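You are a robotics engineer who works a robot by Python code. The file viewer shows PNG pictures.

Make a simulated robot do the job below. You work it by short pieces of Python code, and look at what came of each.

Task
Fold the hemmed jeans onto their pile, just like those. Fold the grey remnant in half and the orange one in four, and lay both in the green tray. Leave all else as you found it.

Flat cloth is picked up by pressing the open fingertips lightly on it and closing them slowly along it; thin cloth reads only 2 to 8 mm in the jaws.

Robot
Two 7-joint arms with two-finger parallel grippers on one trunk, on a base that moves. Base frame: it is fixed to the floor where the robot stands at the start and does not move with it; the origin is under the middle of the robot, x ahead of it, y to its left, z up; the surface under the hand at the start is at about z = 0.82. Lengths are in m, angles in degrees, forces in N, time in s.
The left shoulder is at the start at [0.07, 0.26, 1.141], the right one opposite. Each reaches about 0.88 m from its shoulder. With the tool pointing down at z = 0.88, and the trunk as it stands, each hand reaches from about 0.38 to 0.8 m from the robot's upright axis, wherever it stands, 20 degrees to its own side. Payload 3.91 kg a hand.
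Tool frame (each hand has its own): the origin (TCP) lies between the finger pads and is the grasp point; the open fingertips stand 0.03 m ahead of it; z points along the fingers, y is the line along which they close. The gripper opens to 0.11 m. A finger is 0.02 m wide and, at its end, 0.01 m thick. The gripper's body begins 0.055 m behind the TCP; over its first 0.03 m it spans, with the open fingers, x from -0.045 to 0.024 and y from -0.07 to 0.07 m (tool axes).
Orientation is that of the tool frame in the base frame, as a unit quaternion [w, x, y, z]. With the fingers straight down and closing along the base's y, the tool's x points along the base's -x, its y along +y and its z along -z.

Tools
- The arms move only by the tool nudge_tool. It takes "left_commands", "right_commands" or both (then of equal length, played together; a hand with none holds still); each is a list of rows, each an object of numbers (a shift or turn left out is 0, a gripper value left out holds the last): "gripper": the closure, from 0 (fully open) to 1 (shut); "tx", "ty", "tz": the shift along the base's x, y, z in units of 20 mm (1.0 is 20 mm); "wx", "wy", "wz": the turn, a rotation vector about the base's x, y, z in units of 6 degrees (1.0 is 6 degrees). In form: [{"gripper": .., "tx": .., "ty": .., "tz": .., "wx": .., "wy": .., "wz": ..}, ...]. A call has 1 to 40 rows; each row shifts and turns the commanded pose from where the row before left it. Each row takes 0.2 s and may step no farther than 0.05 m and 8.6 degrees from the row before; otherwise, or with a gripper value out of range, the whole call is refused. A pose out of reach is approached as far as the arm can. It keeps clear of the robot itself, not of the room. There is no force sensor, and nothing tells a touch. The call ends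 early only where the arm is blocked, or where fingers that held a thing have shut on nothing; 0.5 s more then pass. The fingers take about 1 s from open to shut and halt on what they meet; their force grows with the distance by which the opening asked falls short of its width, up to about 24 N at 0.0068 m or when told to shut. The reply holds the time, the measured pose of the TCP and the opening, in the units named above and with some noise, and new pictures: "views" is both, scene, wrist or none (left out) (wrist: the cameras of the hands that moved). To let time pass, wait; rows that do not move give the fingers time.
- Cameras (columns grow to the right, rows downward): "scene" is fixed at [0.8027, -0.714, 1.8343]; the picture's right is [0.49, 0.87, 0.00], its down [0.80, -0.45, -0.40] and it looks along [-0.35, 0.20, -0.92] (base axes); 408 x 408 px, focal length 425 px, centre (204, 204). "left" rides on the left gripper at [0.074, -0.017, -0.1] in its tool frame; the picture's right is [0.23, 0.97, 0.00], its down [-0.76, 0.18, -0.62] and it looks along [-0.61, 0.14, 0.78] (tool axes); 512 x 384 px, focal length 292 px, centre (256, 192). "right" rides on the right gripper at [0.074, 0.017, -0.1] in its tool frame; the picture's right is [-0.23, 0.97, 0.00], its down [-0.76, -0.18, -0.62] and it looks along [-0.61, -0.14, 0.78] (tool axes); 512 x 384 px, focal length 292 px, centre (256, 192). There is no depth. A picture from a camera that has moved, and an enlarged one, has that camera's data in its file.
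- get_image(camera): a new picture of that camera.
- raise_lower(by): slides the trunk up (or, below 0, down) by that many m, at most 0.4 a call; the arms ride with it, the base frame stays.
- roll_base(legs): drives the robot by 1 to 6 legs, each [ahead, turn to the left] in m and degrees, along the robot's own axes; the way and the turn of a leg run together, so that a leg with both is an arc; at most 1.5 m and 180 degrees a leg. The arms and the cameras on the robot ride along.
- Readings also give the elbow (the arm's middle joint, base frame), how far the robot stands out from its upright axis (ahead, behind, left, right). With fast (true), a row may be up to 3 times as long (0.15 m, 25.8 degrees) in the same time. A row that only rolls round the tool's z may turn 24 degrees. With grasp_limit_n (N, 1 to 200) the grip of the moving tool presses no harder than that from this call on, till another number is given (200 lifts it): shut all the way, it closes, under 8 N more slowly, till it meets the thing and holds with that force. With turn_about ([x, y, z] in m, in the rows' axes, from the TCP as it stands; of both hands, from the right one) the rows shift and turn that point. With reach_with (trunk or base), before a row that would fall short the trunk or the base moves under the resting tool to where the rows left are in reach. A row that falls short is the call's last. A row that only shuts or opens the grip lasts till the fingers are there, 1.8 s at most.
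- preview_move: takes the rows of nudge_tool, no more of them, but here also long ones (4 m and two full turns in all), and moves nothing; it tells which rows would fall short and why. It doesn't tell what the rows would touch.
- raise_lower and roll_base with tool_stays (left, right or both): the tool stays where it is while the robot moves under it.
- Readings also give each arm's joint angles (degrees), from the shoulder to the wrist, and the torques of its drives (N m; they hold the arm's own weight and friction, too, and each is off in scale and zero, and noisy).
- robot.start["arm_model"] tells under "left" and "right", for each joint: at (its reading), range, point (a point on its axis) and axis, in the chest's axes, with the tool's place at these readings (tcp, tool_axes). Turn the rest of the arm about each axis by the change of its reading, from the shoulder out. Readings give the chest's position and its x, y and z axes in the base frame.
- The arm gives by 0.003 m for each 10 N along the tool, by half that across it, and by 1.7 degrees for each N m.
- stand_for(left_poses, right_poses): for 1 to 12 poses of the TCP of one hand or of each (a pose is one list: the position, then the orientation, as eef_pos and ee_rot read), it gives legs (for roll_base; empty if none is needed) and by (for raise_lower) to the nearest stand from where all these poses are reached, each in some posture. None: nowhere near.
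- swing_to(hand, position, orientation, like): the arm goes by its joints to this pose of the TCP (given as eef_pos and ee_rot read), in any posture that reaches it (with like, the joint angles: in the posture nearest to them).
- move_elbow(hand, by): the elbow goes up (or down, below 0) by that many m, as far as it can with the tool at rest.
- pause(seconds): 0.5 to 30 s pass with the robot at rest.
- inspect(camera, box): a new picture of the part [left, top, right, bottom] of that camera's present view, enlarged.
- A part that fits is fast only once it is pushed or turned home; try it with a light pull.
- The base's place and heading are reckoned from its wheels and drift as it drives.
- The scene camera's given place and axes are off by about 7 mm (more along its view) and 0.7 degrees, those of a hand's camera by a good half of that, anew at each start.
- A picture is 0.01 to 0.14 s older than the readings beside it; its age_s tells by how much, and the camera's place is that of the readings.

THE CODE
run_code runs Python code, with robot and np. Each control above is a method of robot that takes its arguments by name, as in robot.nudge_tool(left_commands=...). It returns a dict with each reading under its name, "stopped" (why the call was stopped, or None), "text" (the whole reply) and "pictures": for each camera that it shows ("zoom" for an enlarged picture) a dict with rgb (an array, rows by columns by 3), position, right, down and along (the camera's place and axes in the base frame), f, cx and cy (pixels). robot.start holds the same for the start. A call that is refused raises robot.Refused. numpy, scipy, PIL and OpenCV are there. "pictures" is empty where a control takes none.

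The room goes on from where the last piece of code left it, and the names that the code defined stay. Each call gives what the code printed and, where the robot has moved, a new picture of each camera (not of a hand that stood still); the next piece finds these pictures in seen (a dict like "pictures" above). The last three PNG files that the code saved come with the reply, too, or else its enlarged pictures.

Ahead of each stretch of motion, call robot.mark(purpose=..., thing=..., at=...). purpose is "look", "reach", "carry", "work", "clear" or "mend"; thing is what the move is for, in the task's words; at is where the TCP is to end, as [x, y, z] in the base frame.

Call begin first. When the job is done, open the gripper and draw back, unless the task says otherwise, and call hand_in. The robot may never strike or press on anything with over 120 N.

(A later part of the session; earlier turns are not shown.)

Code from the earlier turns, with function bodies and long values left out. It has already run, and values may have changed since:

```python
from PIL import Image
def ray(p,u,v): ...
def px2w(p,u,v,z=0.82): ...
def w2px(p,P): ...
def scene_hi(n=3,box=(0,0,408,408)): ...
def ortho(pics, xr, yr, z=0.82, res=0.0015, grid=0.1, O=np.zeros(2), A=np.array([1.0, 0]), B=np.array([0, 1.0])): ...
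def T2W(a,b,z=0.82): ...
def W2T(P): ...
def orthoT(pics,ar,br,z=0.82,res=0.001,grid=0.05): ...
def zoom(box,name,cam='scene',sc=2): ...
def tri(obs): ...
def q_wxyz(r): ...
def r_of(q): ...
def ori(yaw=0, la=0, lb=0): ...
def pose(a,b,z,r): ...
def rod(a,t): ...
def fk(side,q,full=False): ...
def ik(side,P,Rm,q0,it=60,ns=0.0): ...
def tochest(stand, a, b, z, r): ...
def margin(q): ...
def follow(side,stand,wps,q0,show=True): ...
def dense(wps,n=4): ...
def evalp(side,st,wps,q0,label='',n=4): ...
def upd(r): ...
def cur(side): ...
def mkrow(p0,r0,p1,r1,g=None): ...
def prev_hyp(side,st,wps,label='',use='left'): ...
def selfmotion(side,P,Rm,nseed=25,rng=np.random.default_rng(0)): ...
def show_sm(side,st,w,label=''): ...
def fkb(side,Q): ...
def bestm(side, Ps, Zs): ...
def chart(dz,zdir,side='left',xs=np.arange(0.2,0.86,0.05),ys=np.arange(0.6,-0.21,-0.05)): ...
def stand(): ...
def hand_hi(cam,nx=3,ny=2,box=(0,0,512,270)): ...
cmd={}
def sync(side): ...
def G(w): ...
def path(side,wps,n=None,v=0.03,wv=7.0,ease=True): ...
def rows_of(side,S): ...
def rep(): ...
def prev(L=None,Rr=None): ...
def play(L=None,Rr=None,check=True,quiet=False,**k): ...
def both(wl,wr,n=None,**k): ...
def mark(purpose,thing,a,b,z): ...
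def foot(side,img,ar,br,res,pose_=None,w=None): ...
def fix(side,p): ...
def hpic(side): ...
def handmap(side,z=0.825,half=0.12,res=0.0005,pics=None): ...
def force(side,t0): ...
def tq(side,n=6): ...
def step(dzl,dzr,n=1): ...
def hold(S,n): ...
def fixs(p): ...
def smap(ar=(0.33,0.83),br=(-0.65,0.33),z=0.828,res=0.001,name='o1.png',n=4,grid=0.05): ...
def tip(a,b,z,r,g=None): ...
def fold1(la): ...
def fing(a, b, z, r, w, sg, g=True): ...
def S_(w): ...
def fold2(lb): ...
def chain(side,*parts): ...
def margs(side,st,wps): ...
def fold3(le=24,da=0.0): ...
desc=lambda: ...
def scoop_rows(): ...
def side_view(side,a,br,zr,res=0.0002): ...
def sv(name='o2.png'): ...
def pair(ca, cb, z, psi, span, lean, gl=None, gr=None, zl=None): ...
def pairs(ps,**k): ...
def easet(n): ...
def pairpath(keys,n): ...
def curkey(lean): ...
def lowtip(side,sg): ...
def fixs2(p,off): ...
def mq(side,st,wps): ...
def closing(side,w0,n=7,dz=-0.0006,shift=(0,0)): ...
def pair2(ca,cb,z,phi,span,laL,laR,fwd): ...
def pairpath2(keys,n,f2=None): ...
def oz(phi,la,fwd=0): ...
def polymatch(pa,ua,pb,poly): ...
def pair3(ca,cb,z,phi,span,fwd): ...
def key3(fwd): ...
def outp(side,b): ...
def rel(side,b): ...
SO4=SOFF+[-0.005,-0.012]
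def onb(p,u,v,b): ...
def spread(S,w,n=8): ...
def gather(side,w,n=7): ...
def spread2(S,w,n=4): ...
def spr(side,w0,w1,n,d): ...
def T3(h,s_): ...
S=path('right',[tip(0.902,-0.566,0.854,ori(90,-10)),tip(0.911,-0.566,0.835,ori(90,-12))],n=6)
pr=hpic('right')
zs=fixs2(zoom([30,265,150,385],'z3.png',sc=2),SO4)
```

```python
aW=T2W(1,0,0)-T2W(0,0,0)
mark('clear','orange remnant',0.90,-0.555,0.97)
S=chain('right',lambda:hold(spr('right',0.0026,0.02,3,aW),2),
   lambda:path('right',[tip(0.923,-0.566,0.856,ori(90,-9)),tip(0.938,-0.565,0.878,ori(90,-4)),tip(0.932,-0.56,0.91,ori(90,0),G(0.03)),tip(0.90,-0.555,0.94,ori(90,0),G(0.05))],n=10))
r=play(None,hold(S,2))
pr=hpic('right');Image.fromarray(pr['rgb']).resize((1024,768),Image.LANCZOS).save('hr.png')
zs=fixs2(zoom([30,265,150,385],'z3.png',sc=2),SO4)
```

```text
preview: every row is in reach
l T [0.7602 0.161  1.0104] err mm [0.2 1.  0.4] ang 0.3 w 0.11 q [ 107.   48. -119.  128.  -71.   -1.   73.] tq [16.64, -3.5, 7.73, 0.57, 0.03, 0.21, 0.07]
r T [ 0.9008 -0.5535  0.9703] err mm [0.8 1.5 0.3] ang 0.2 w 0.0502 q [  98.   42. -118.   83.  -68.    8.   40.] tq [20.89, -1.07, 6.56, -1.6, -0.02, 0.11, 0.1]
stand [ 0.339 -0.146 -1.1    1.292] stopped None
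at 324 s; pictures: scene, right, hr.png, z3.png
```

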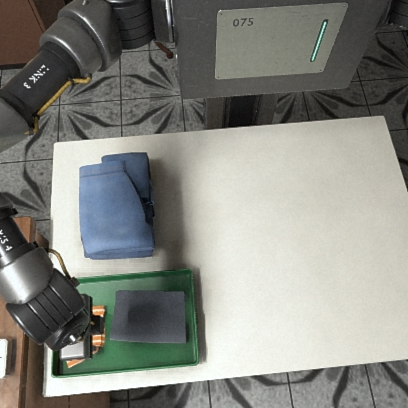

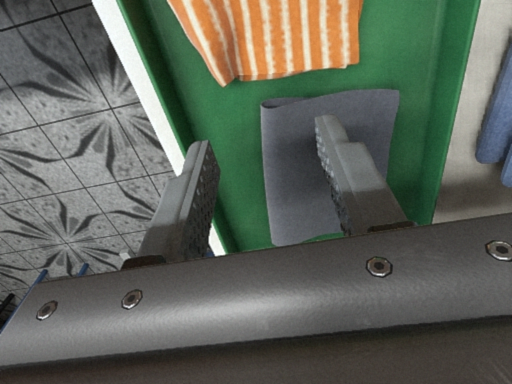

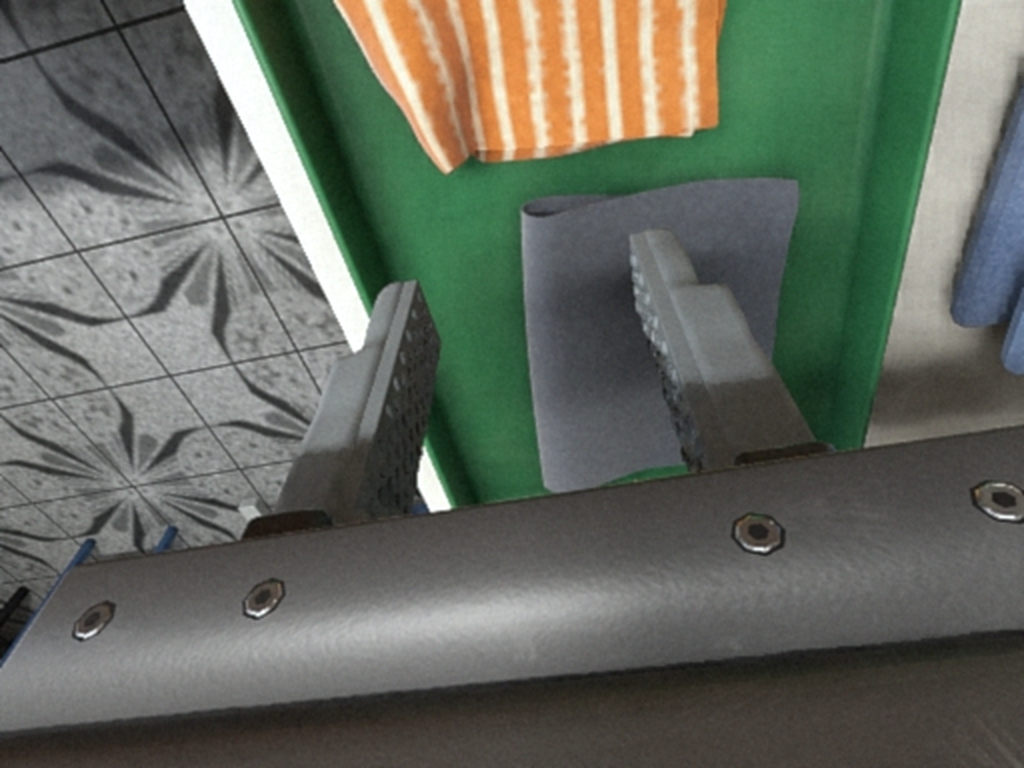

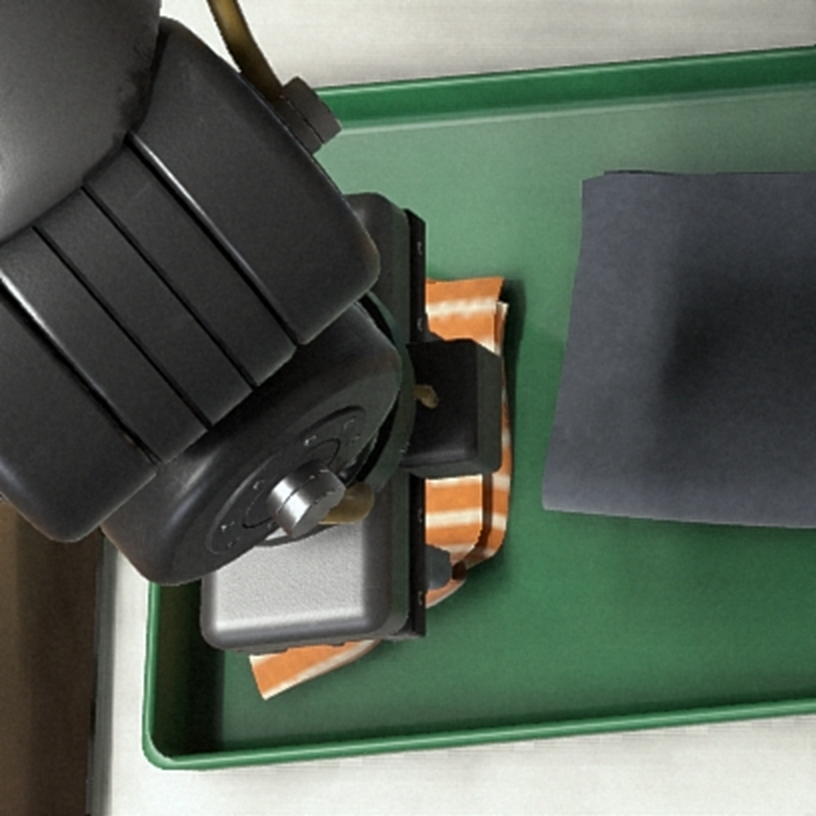

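```python
for z in (0.83,0.84,0.85,0.86,0.87):
    print(z,[np.round(W2T(px2w(pr,u_/2,v_/2,z))[:2],4) for u_,v_ in [(447,173),(470,157),(400,105),(335,2)]],[np.round(W2T(px2w(zs,u_/2,v_/2,z))[:2],4) for u_,v_ in [(266,698),(500,553),(463,580),(428,605),(370,645)]])
zr=fix('right',zoom([150,0,390,130],'z2.png',cam='right',sc=2))
zs2=fixs2(zoom([60,325,115,380],'z3.png',sc=2),SO4)
```

```text
0.83 [array([ 0.9327, -0.5536]), array([ 0.9218, -0.5576]), array([ 0.9425, -0.5824]), array([ 0.9531, -0.6189])] [array([ 0.9561, -0.6268]), array([ 0.9181, -0.5513]), array([ 0.9255, -0.5634]), array([ 0.9323, -0.5748]), array([ 0.943 , -0.5935])]
0.84 [array([ 0.9308, -0.5566]), array([ 0.9204, -0.5604]), array([ 0.9403, -0.5842]), array([ 0.9504, -0.6192])] [array([ 0.9569, -0.6239]), array([ 0.9192, -0.5491]), array([ 0.9265, -0.5611]), array([ 0.9332, -0.5724]), array([ 0.9438, -0.5909])]
0.85 [array([ 0.929 , -0.5596]), array([ 0.919 , -0.5633]), array([ 0.938 , -0.5861]), array([ 0.9477, -0.6195])] [array([ 0.9576, -0.621 ]), array([ 0.9203, -0.5469]), array([ 0.9275, -0.5588]), array([ 0.9342, -0.57  ]), array([ 0.9447, -0.5883])]
0.86 [array([ 0.9272, -0.5627]), array([ 0.9176, -0.5662]), array([ 0.9358, -0.5879]), array([ 0.945 , -0.6199])] [array([ 0.9583, -0.618 ]), array([ 0.9214, -0.5448]), array([ 0.9286, -0.5565]), array([ 0.9351, -0.5676]), array([ 0.9455, -0.5858])]
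0.87 [array([ 0.9253, -0.5657]), array([ 0.9162, -0.569 ]), array([ 0.9335, -0.5897]), array([ 0.9423, -0.6202])] [array([ 0.959 , -0.6151]), array([ 0.9225, -0.5426]), array([ 0.9296, -0.5543]), array([ 0.9361, -0.5652]), array([ 0.9464, -0.5832])]
at 324 s; pictures: z2.png, z3.png
```

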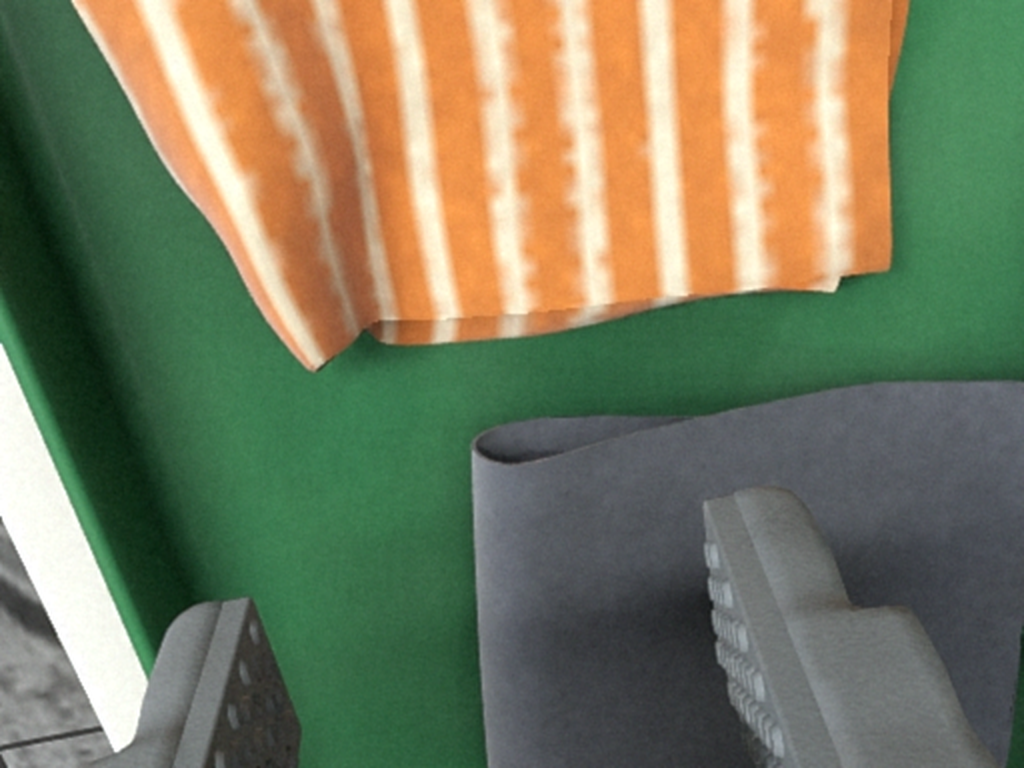

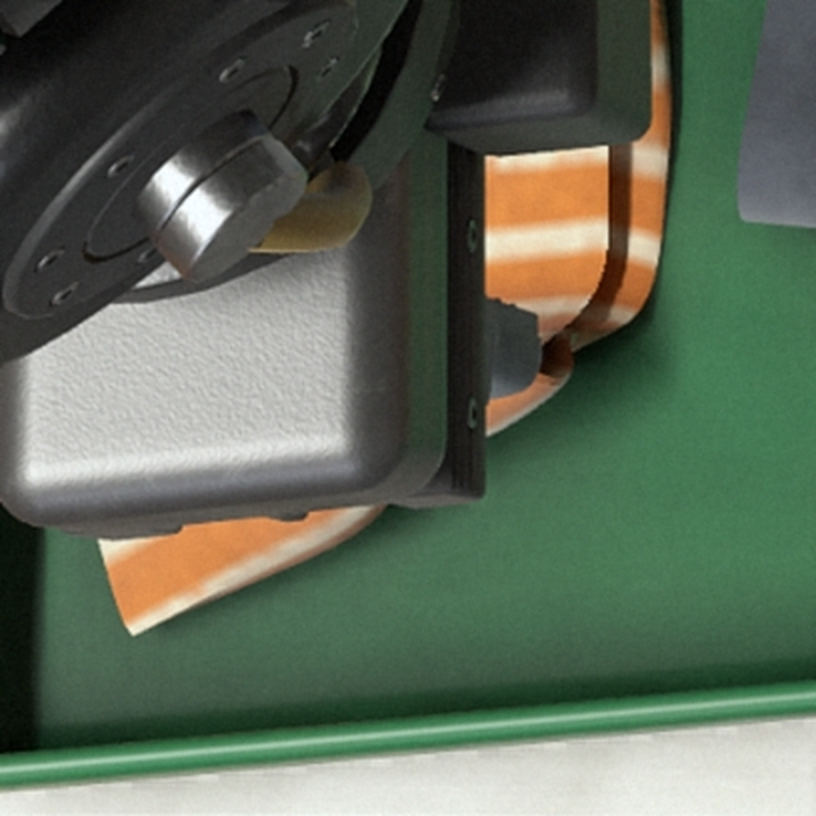

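```python
rv=ori(90,0)
mark('work','orange remnant',0.916,-0.569,0.855)
S=chain('right',lambda:hold(path('right',[tip(0.899,-0.567,0.87,rv,G(0.014)),tip(0.897,-0.569,0.845,rv,G(0.013)),tip(0.897,-0.569,0.8248,rv,G(0.013))],n=9),1),
   lambda:hold(spr('right',0.013,0.045,7,aW),2))
r=play(None,S)
pr=hpic('right');Image.fromarray(pr['rgb']).resize((1024,768),Image.LANCZOS).save('hr.png')
zs=fixs2(zoom([30,265,150,385],'z3.png',sc=2),SO4)
```

```text
preview: every row is in reach
l T [0.7592 0.1617 1.0105] err mm [-0.8  1.7  0.5] ang 0.2 w 0.11 q [ 107.   48. -119.  128.  -71.   -1.   73.] tq [15.71, -3.48, 7.88, 0.29, 0.09, 0.14, 0.02]
r T [ 0.9128 -0.5679  0.8578] err mm [-0.2  1.1  3. ] ang 0.3 w 0.0442 q [  84.   38. -119.   68.  -57.    7.   32.] tq [18.71, 1.47, 4.5, -0.99, 0.37, -0.14, 0.15]
stand [ 0.339 -0.146 -1.1    1.292] stopped None
at 328 s; pictures: scene, right, hr.png, z3.png
```

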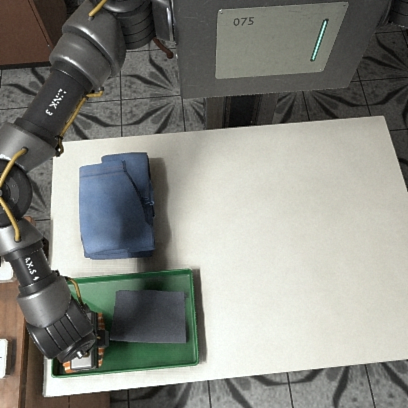

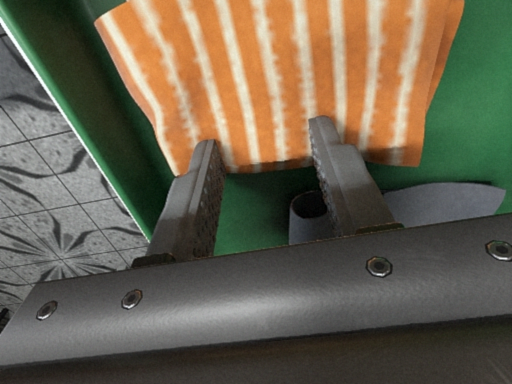

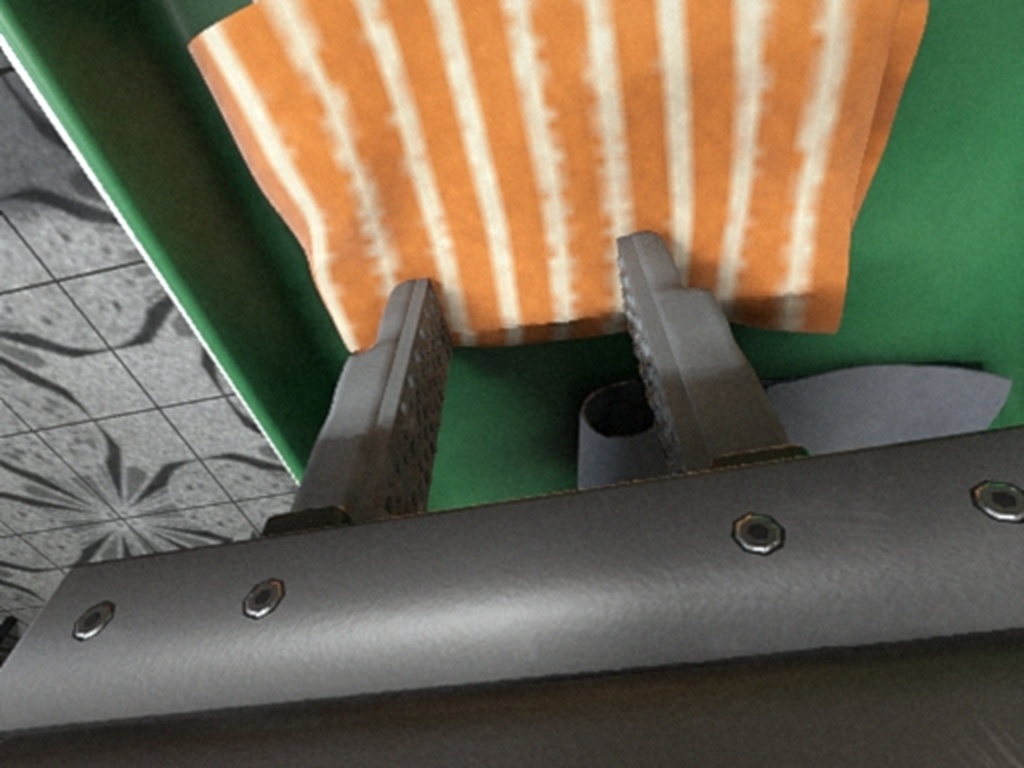

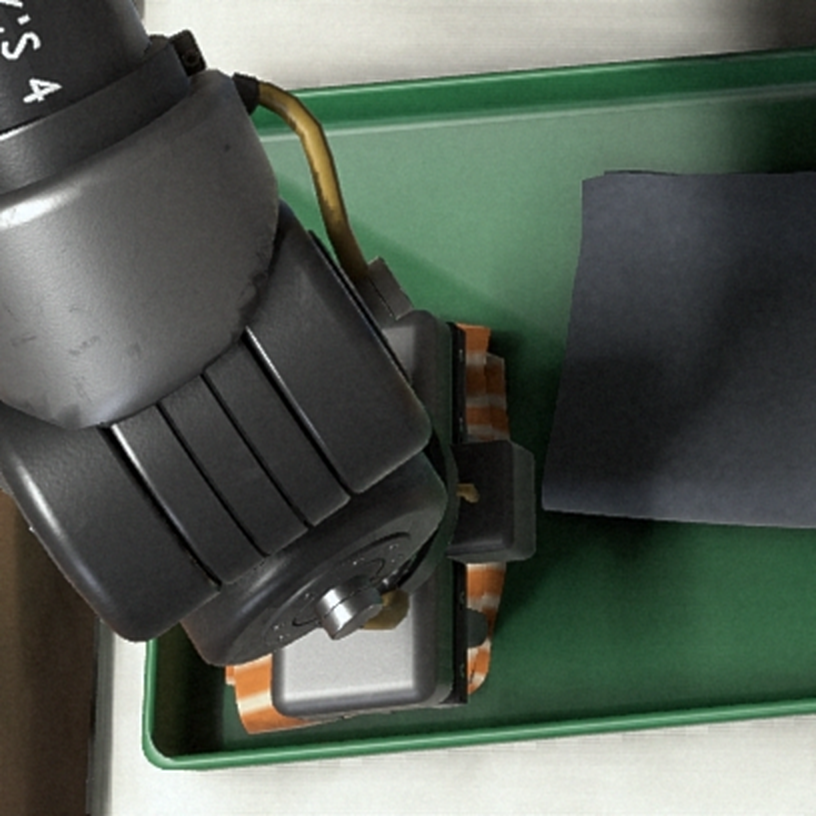

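```python
t0=W2T(cmd['right'][0])
mark('clear','orange remnant',0.76,-0.27,1.03)
S=path('right',[(t0[0],t0[1],0.89,rv,G(0.045)),(0.895,-0.54,0.95,rv,G(0.06)),(0.83,-0.41,1.01,ori(100),G(0.09)),(0.76,-0.27,1.03,ori(110),0.0)],v=0.03)
r=play(None,S)
zs=fixs2(zoom([40,262,210,392],'z3.png',sc=2),SO4)
zo=fixs2(zoom([50,305,120,375],'z2.png',sc=2),SO4)
pics=[fixs2(robot.inspect(camera='scene',box=b)['pictures']['zoom'],SO4) for b in ([40,260,130,350],[40,310,130,400],[120,260,210,350],[120,310,210,400])]
im=orthoT(pics,(0.73,1.0),(-0.68,-0.31),z=0.829,res=0.0004,grid=0.02);Image.fromarray(im).save('o1.png')
```

```text
preview: every row is in reach
l T [0.7601 0.1613 1.0104] err mm [0.1 1.3 0.4] ang 0.3 w 0.11 q [ 107.   48. -119.  128.  -71.   -1.   73.] tq [16.16, -2.99, 7.87, 0.43, 0.11, 0.09, 0.05]
r T [ 0.761  -0.2683  1.0302] err mm [1.  1.7 0.2] ang 0.5 w 0.1097 q [ 104.   16. -109.  122.  -70.    4.   84.] tq [18.69, 1.55, 7.2, -0.75, 0.06, 0.11, 0.14]
stand [ 0.339 -0.146 -1.1    1.29 ] stopped None
at 332 s; pictures: scene, right, z3.png, z2.png, o1.png
```

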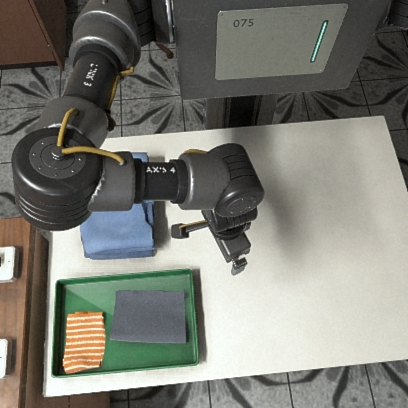

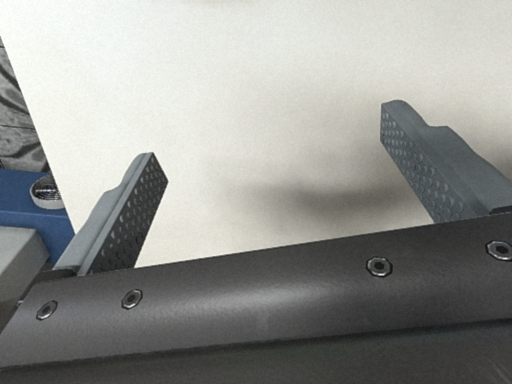

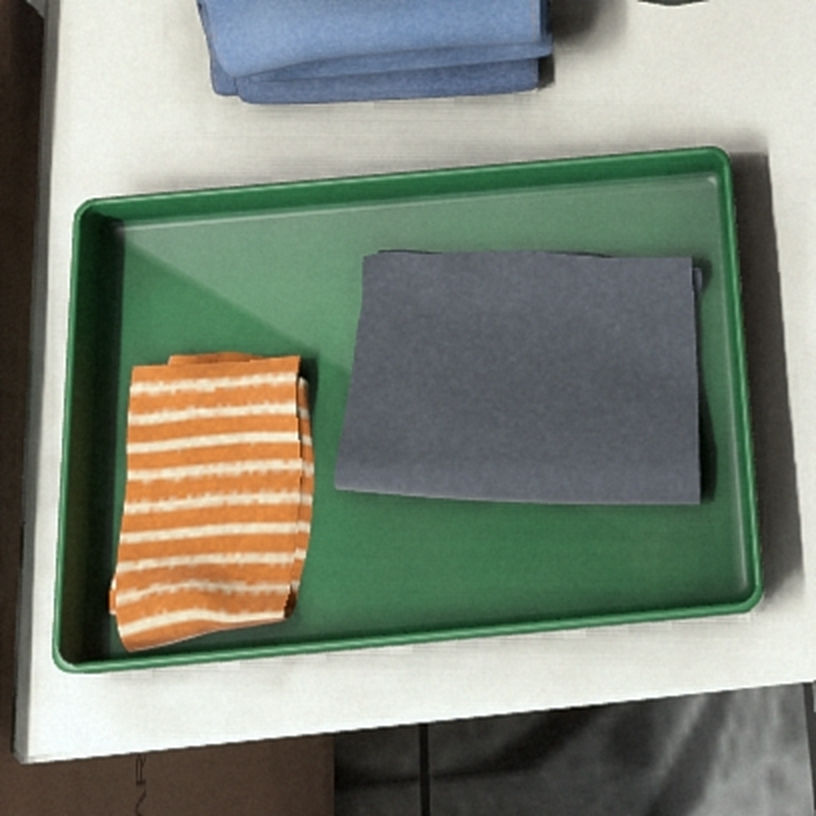

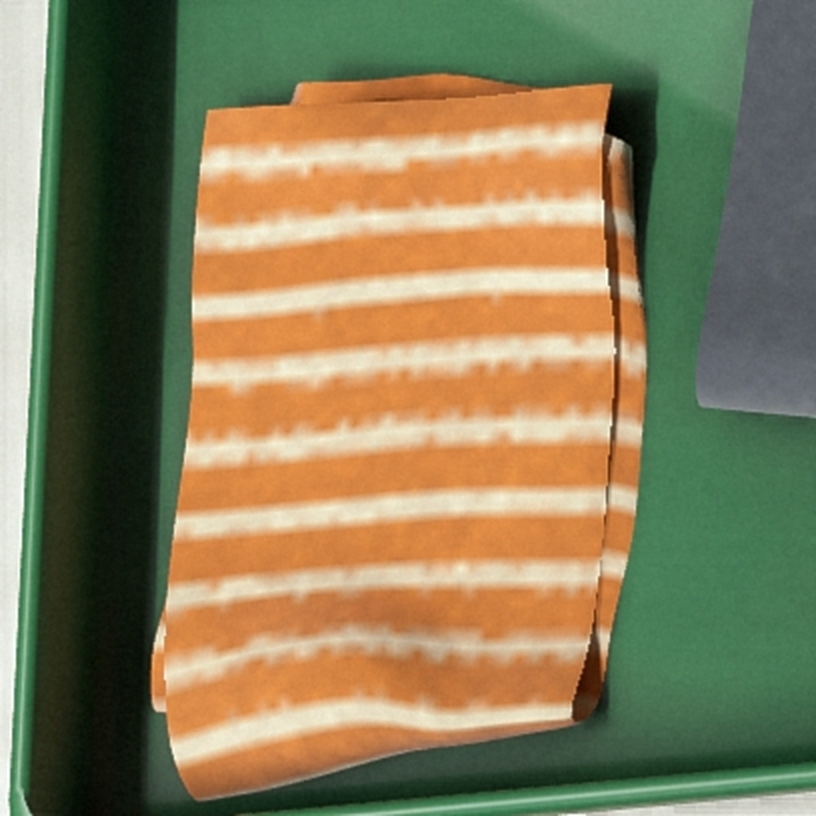

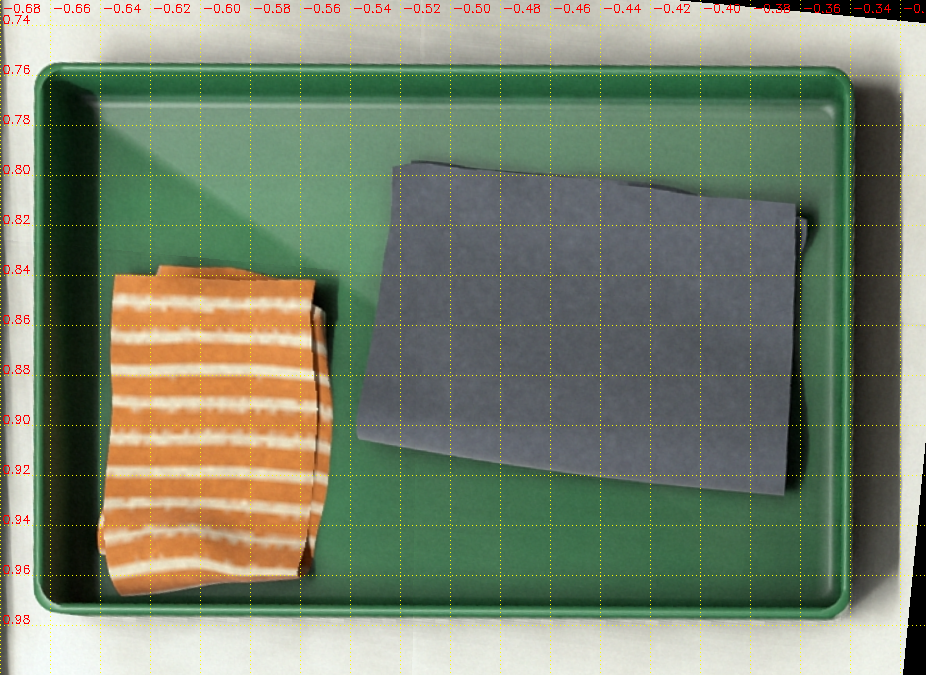

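```python
now=robot.get_image(camera='scene')['pictures']['scene']['rgb'];st0=robot.start['pictures']['scene']['rgb']
im=Image.fromarray(np.hstack([st0,now]));im.resize((im.width*2,im.height*2),Image.LANCZOS).save('cmp.png')
zp=zoom([60,140,185,265],'z1.png',sc=2)
C=[W2T(px2w(zo,u_/2,v_/2,0.838))[:2] for u_,v_ in [(206,110),(611,85),(590,715),(197,800)]]
print(np.round(C,3),[round(float(np.linalg.norm(C[i]-C[(i+1)%4])),3) for i in range(4)])
```

```text
[[ 0.841 -0.632]
 [ 0.844 -0.552]
 [ 0.96  -0.556]
 [ 0.969 -0.629]] [0.08, 0.117, 0.074, 0.127]
at 332 s; pictures: cmp.png, z1.png
```

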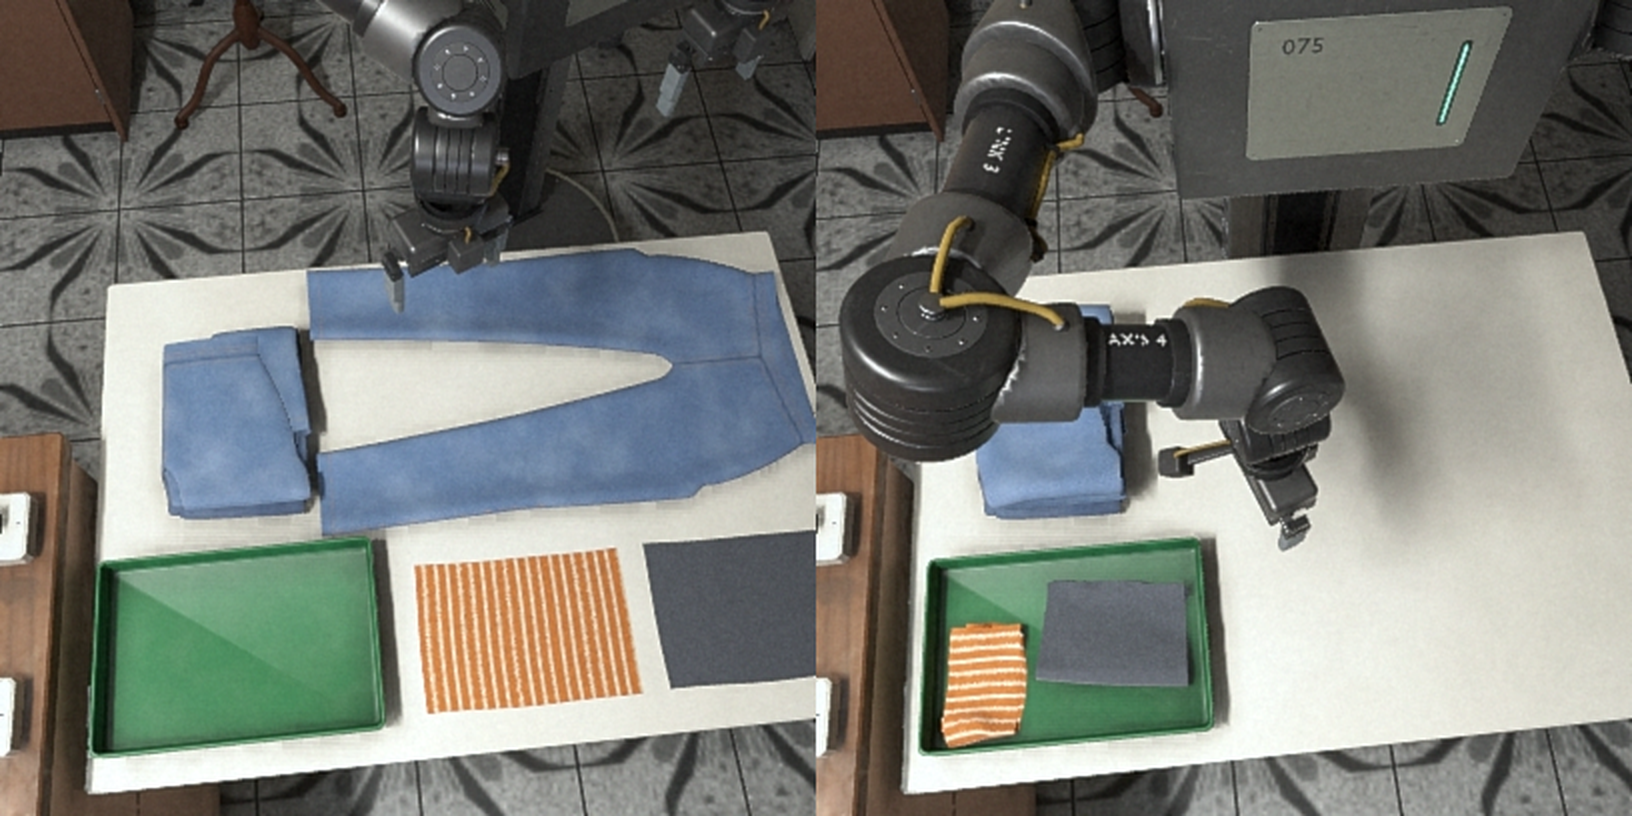

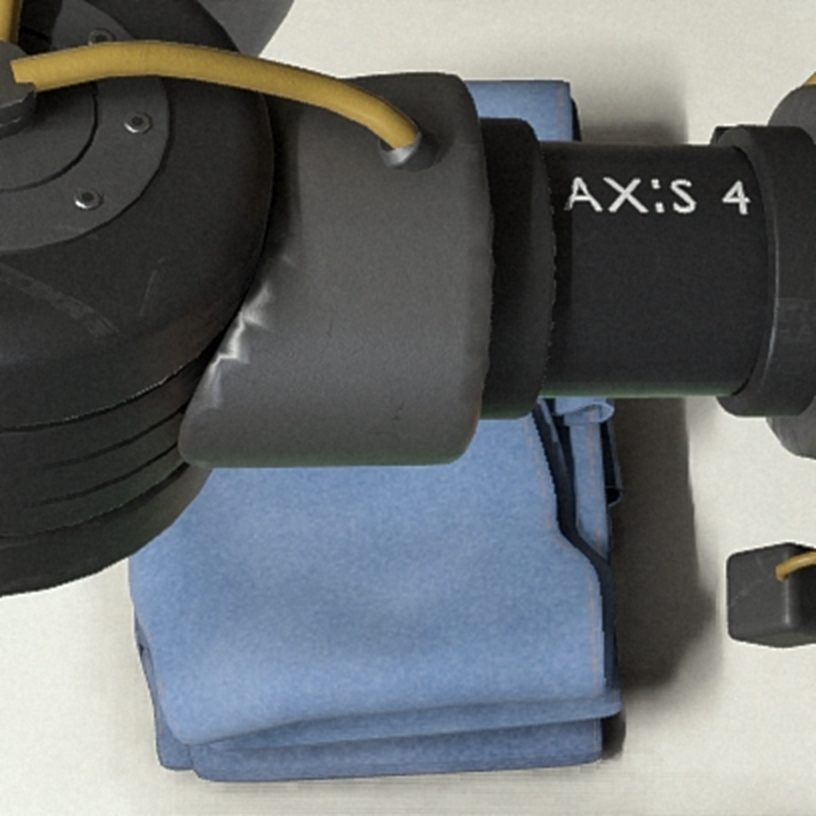

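Request:
hand_in()

```text
Handed in.
```

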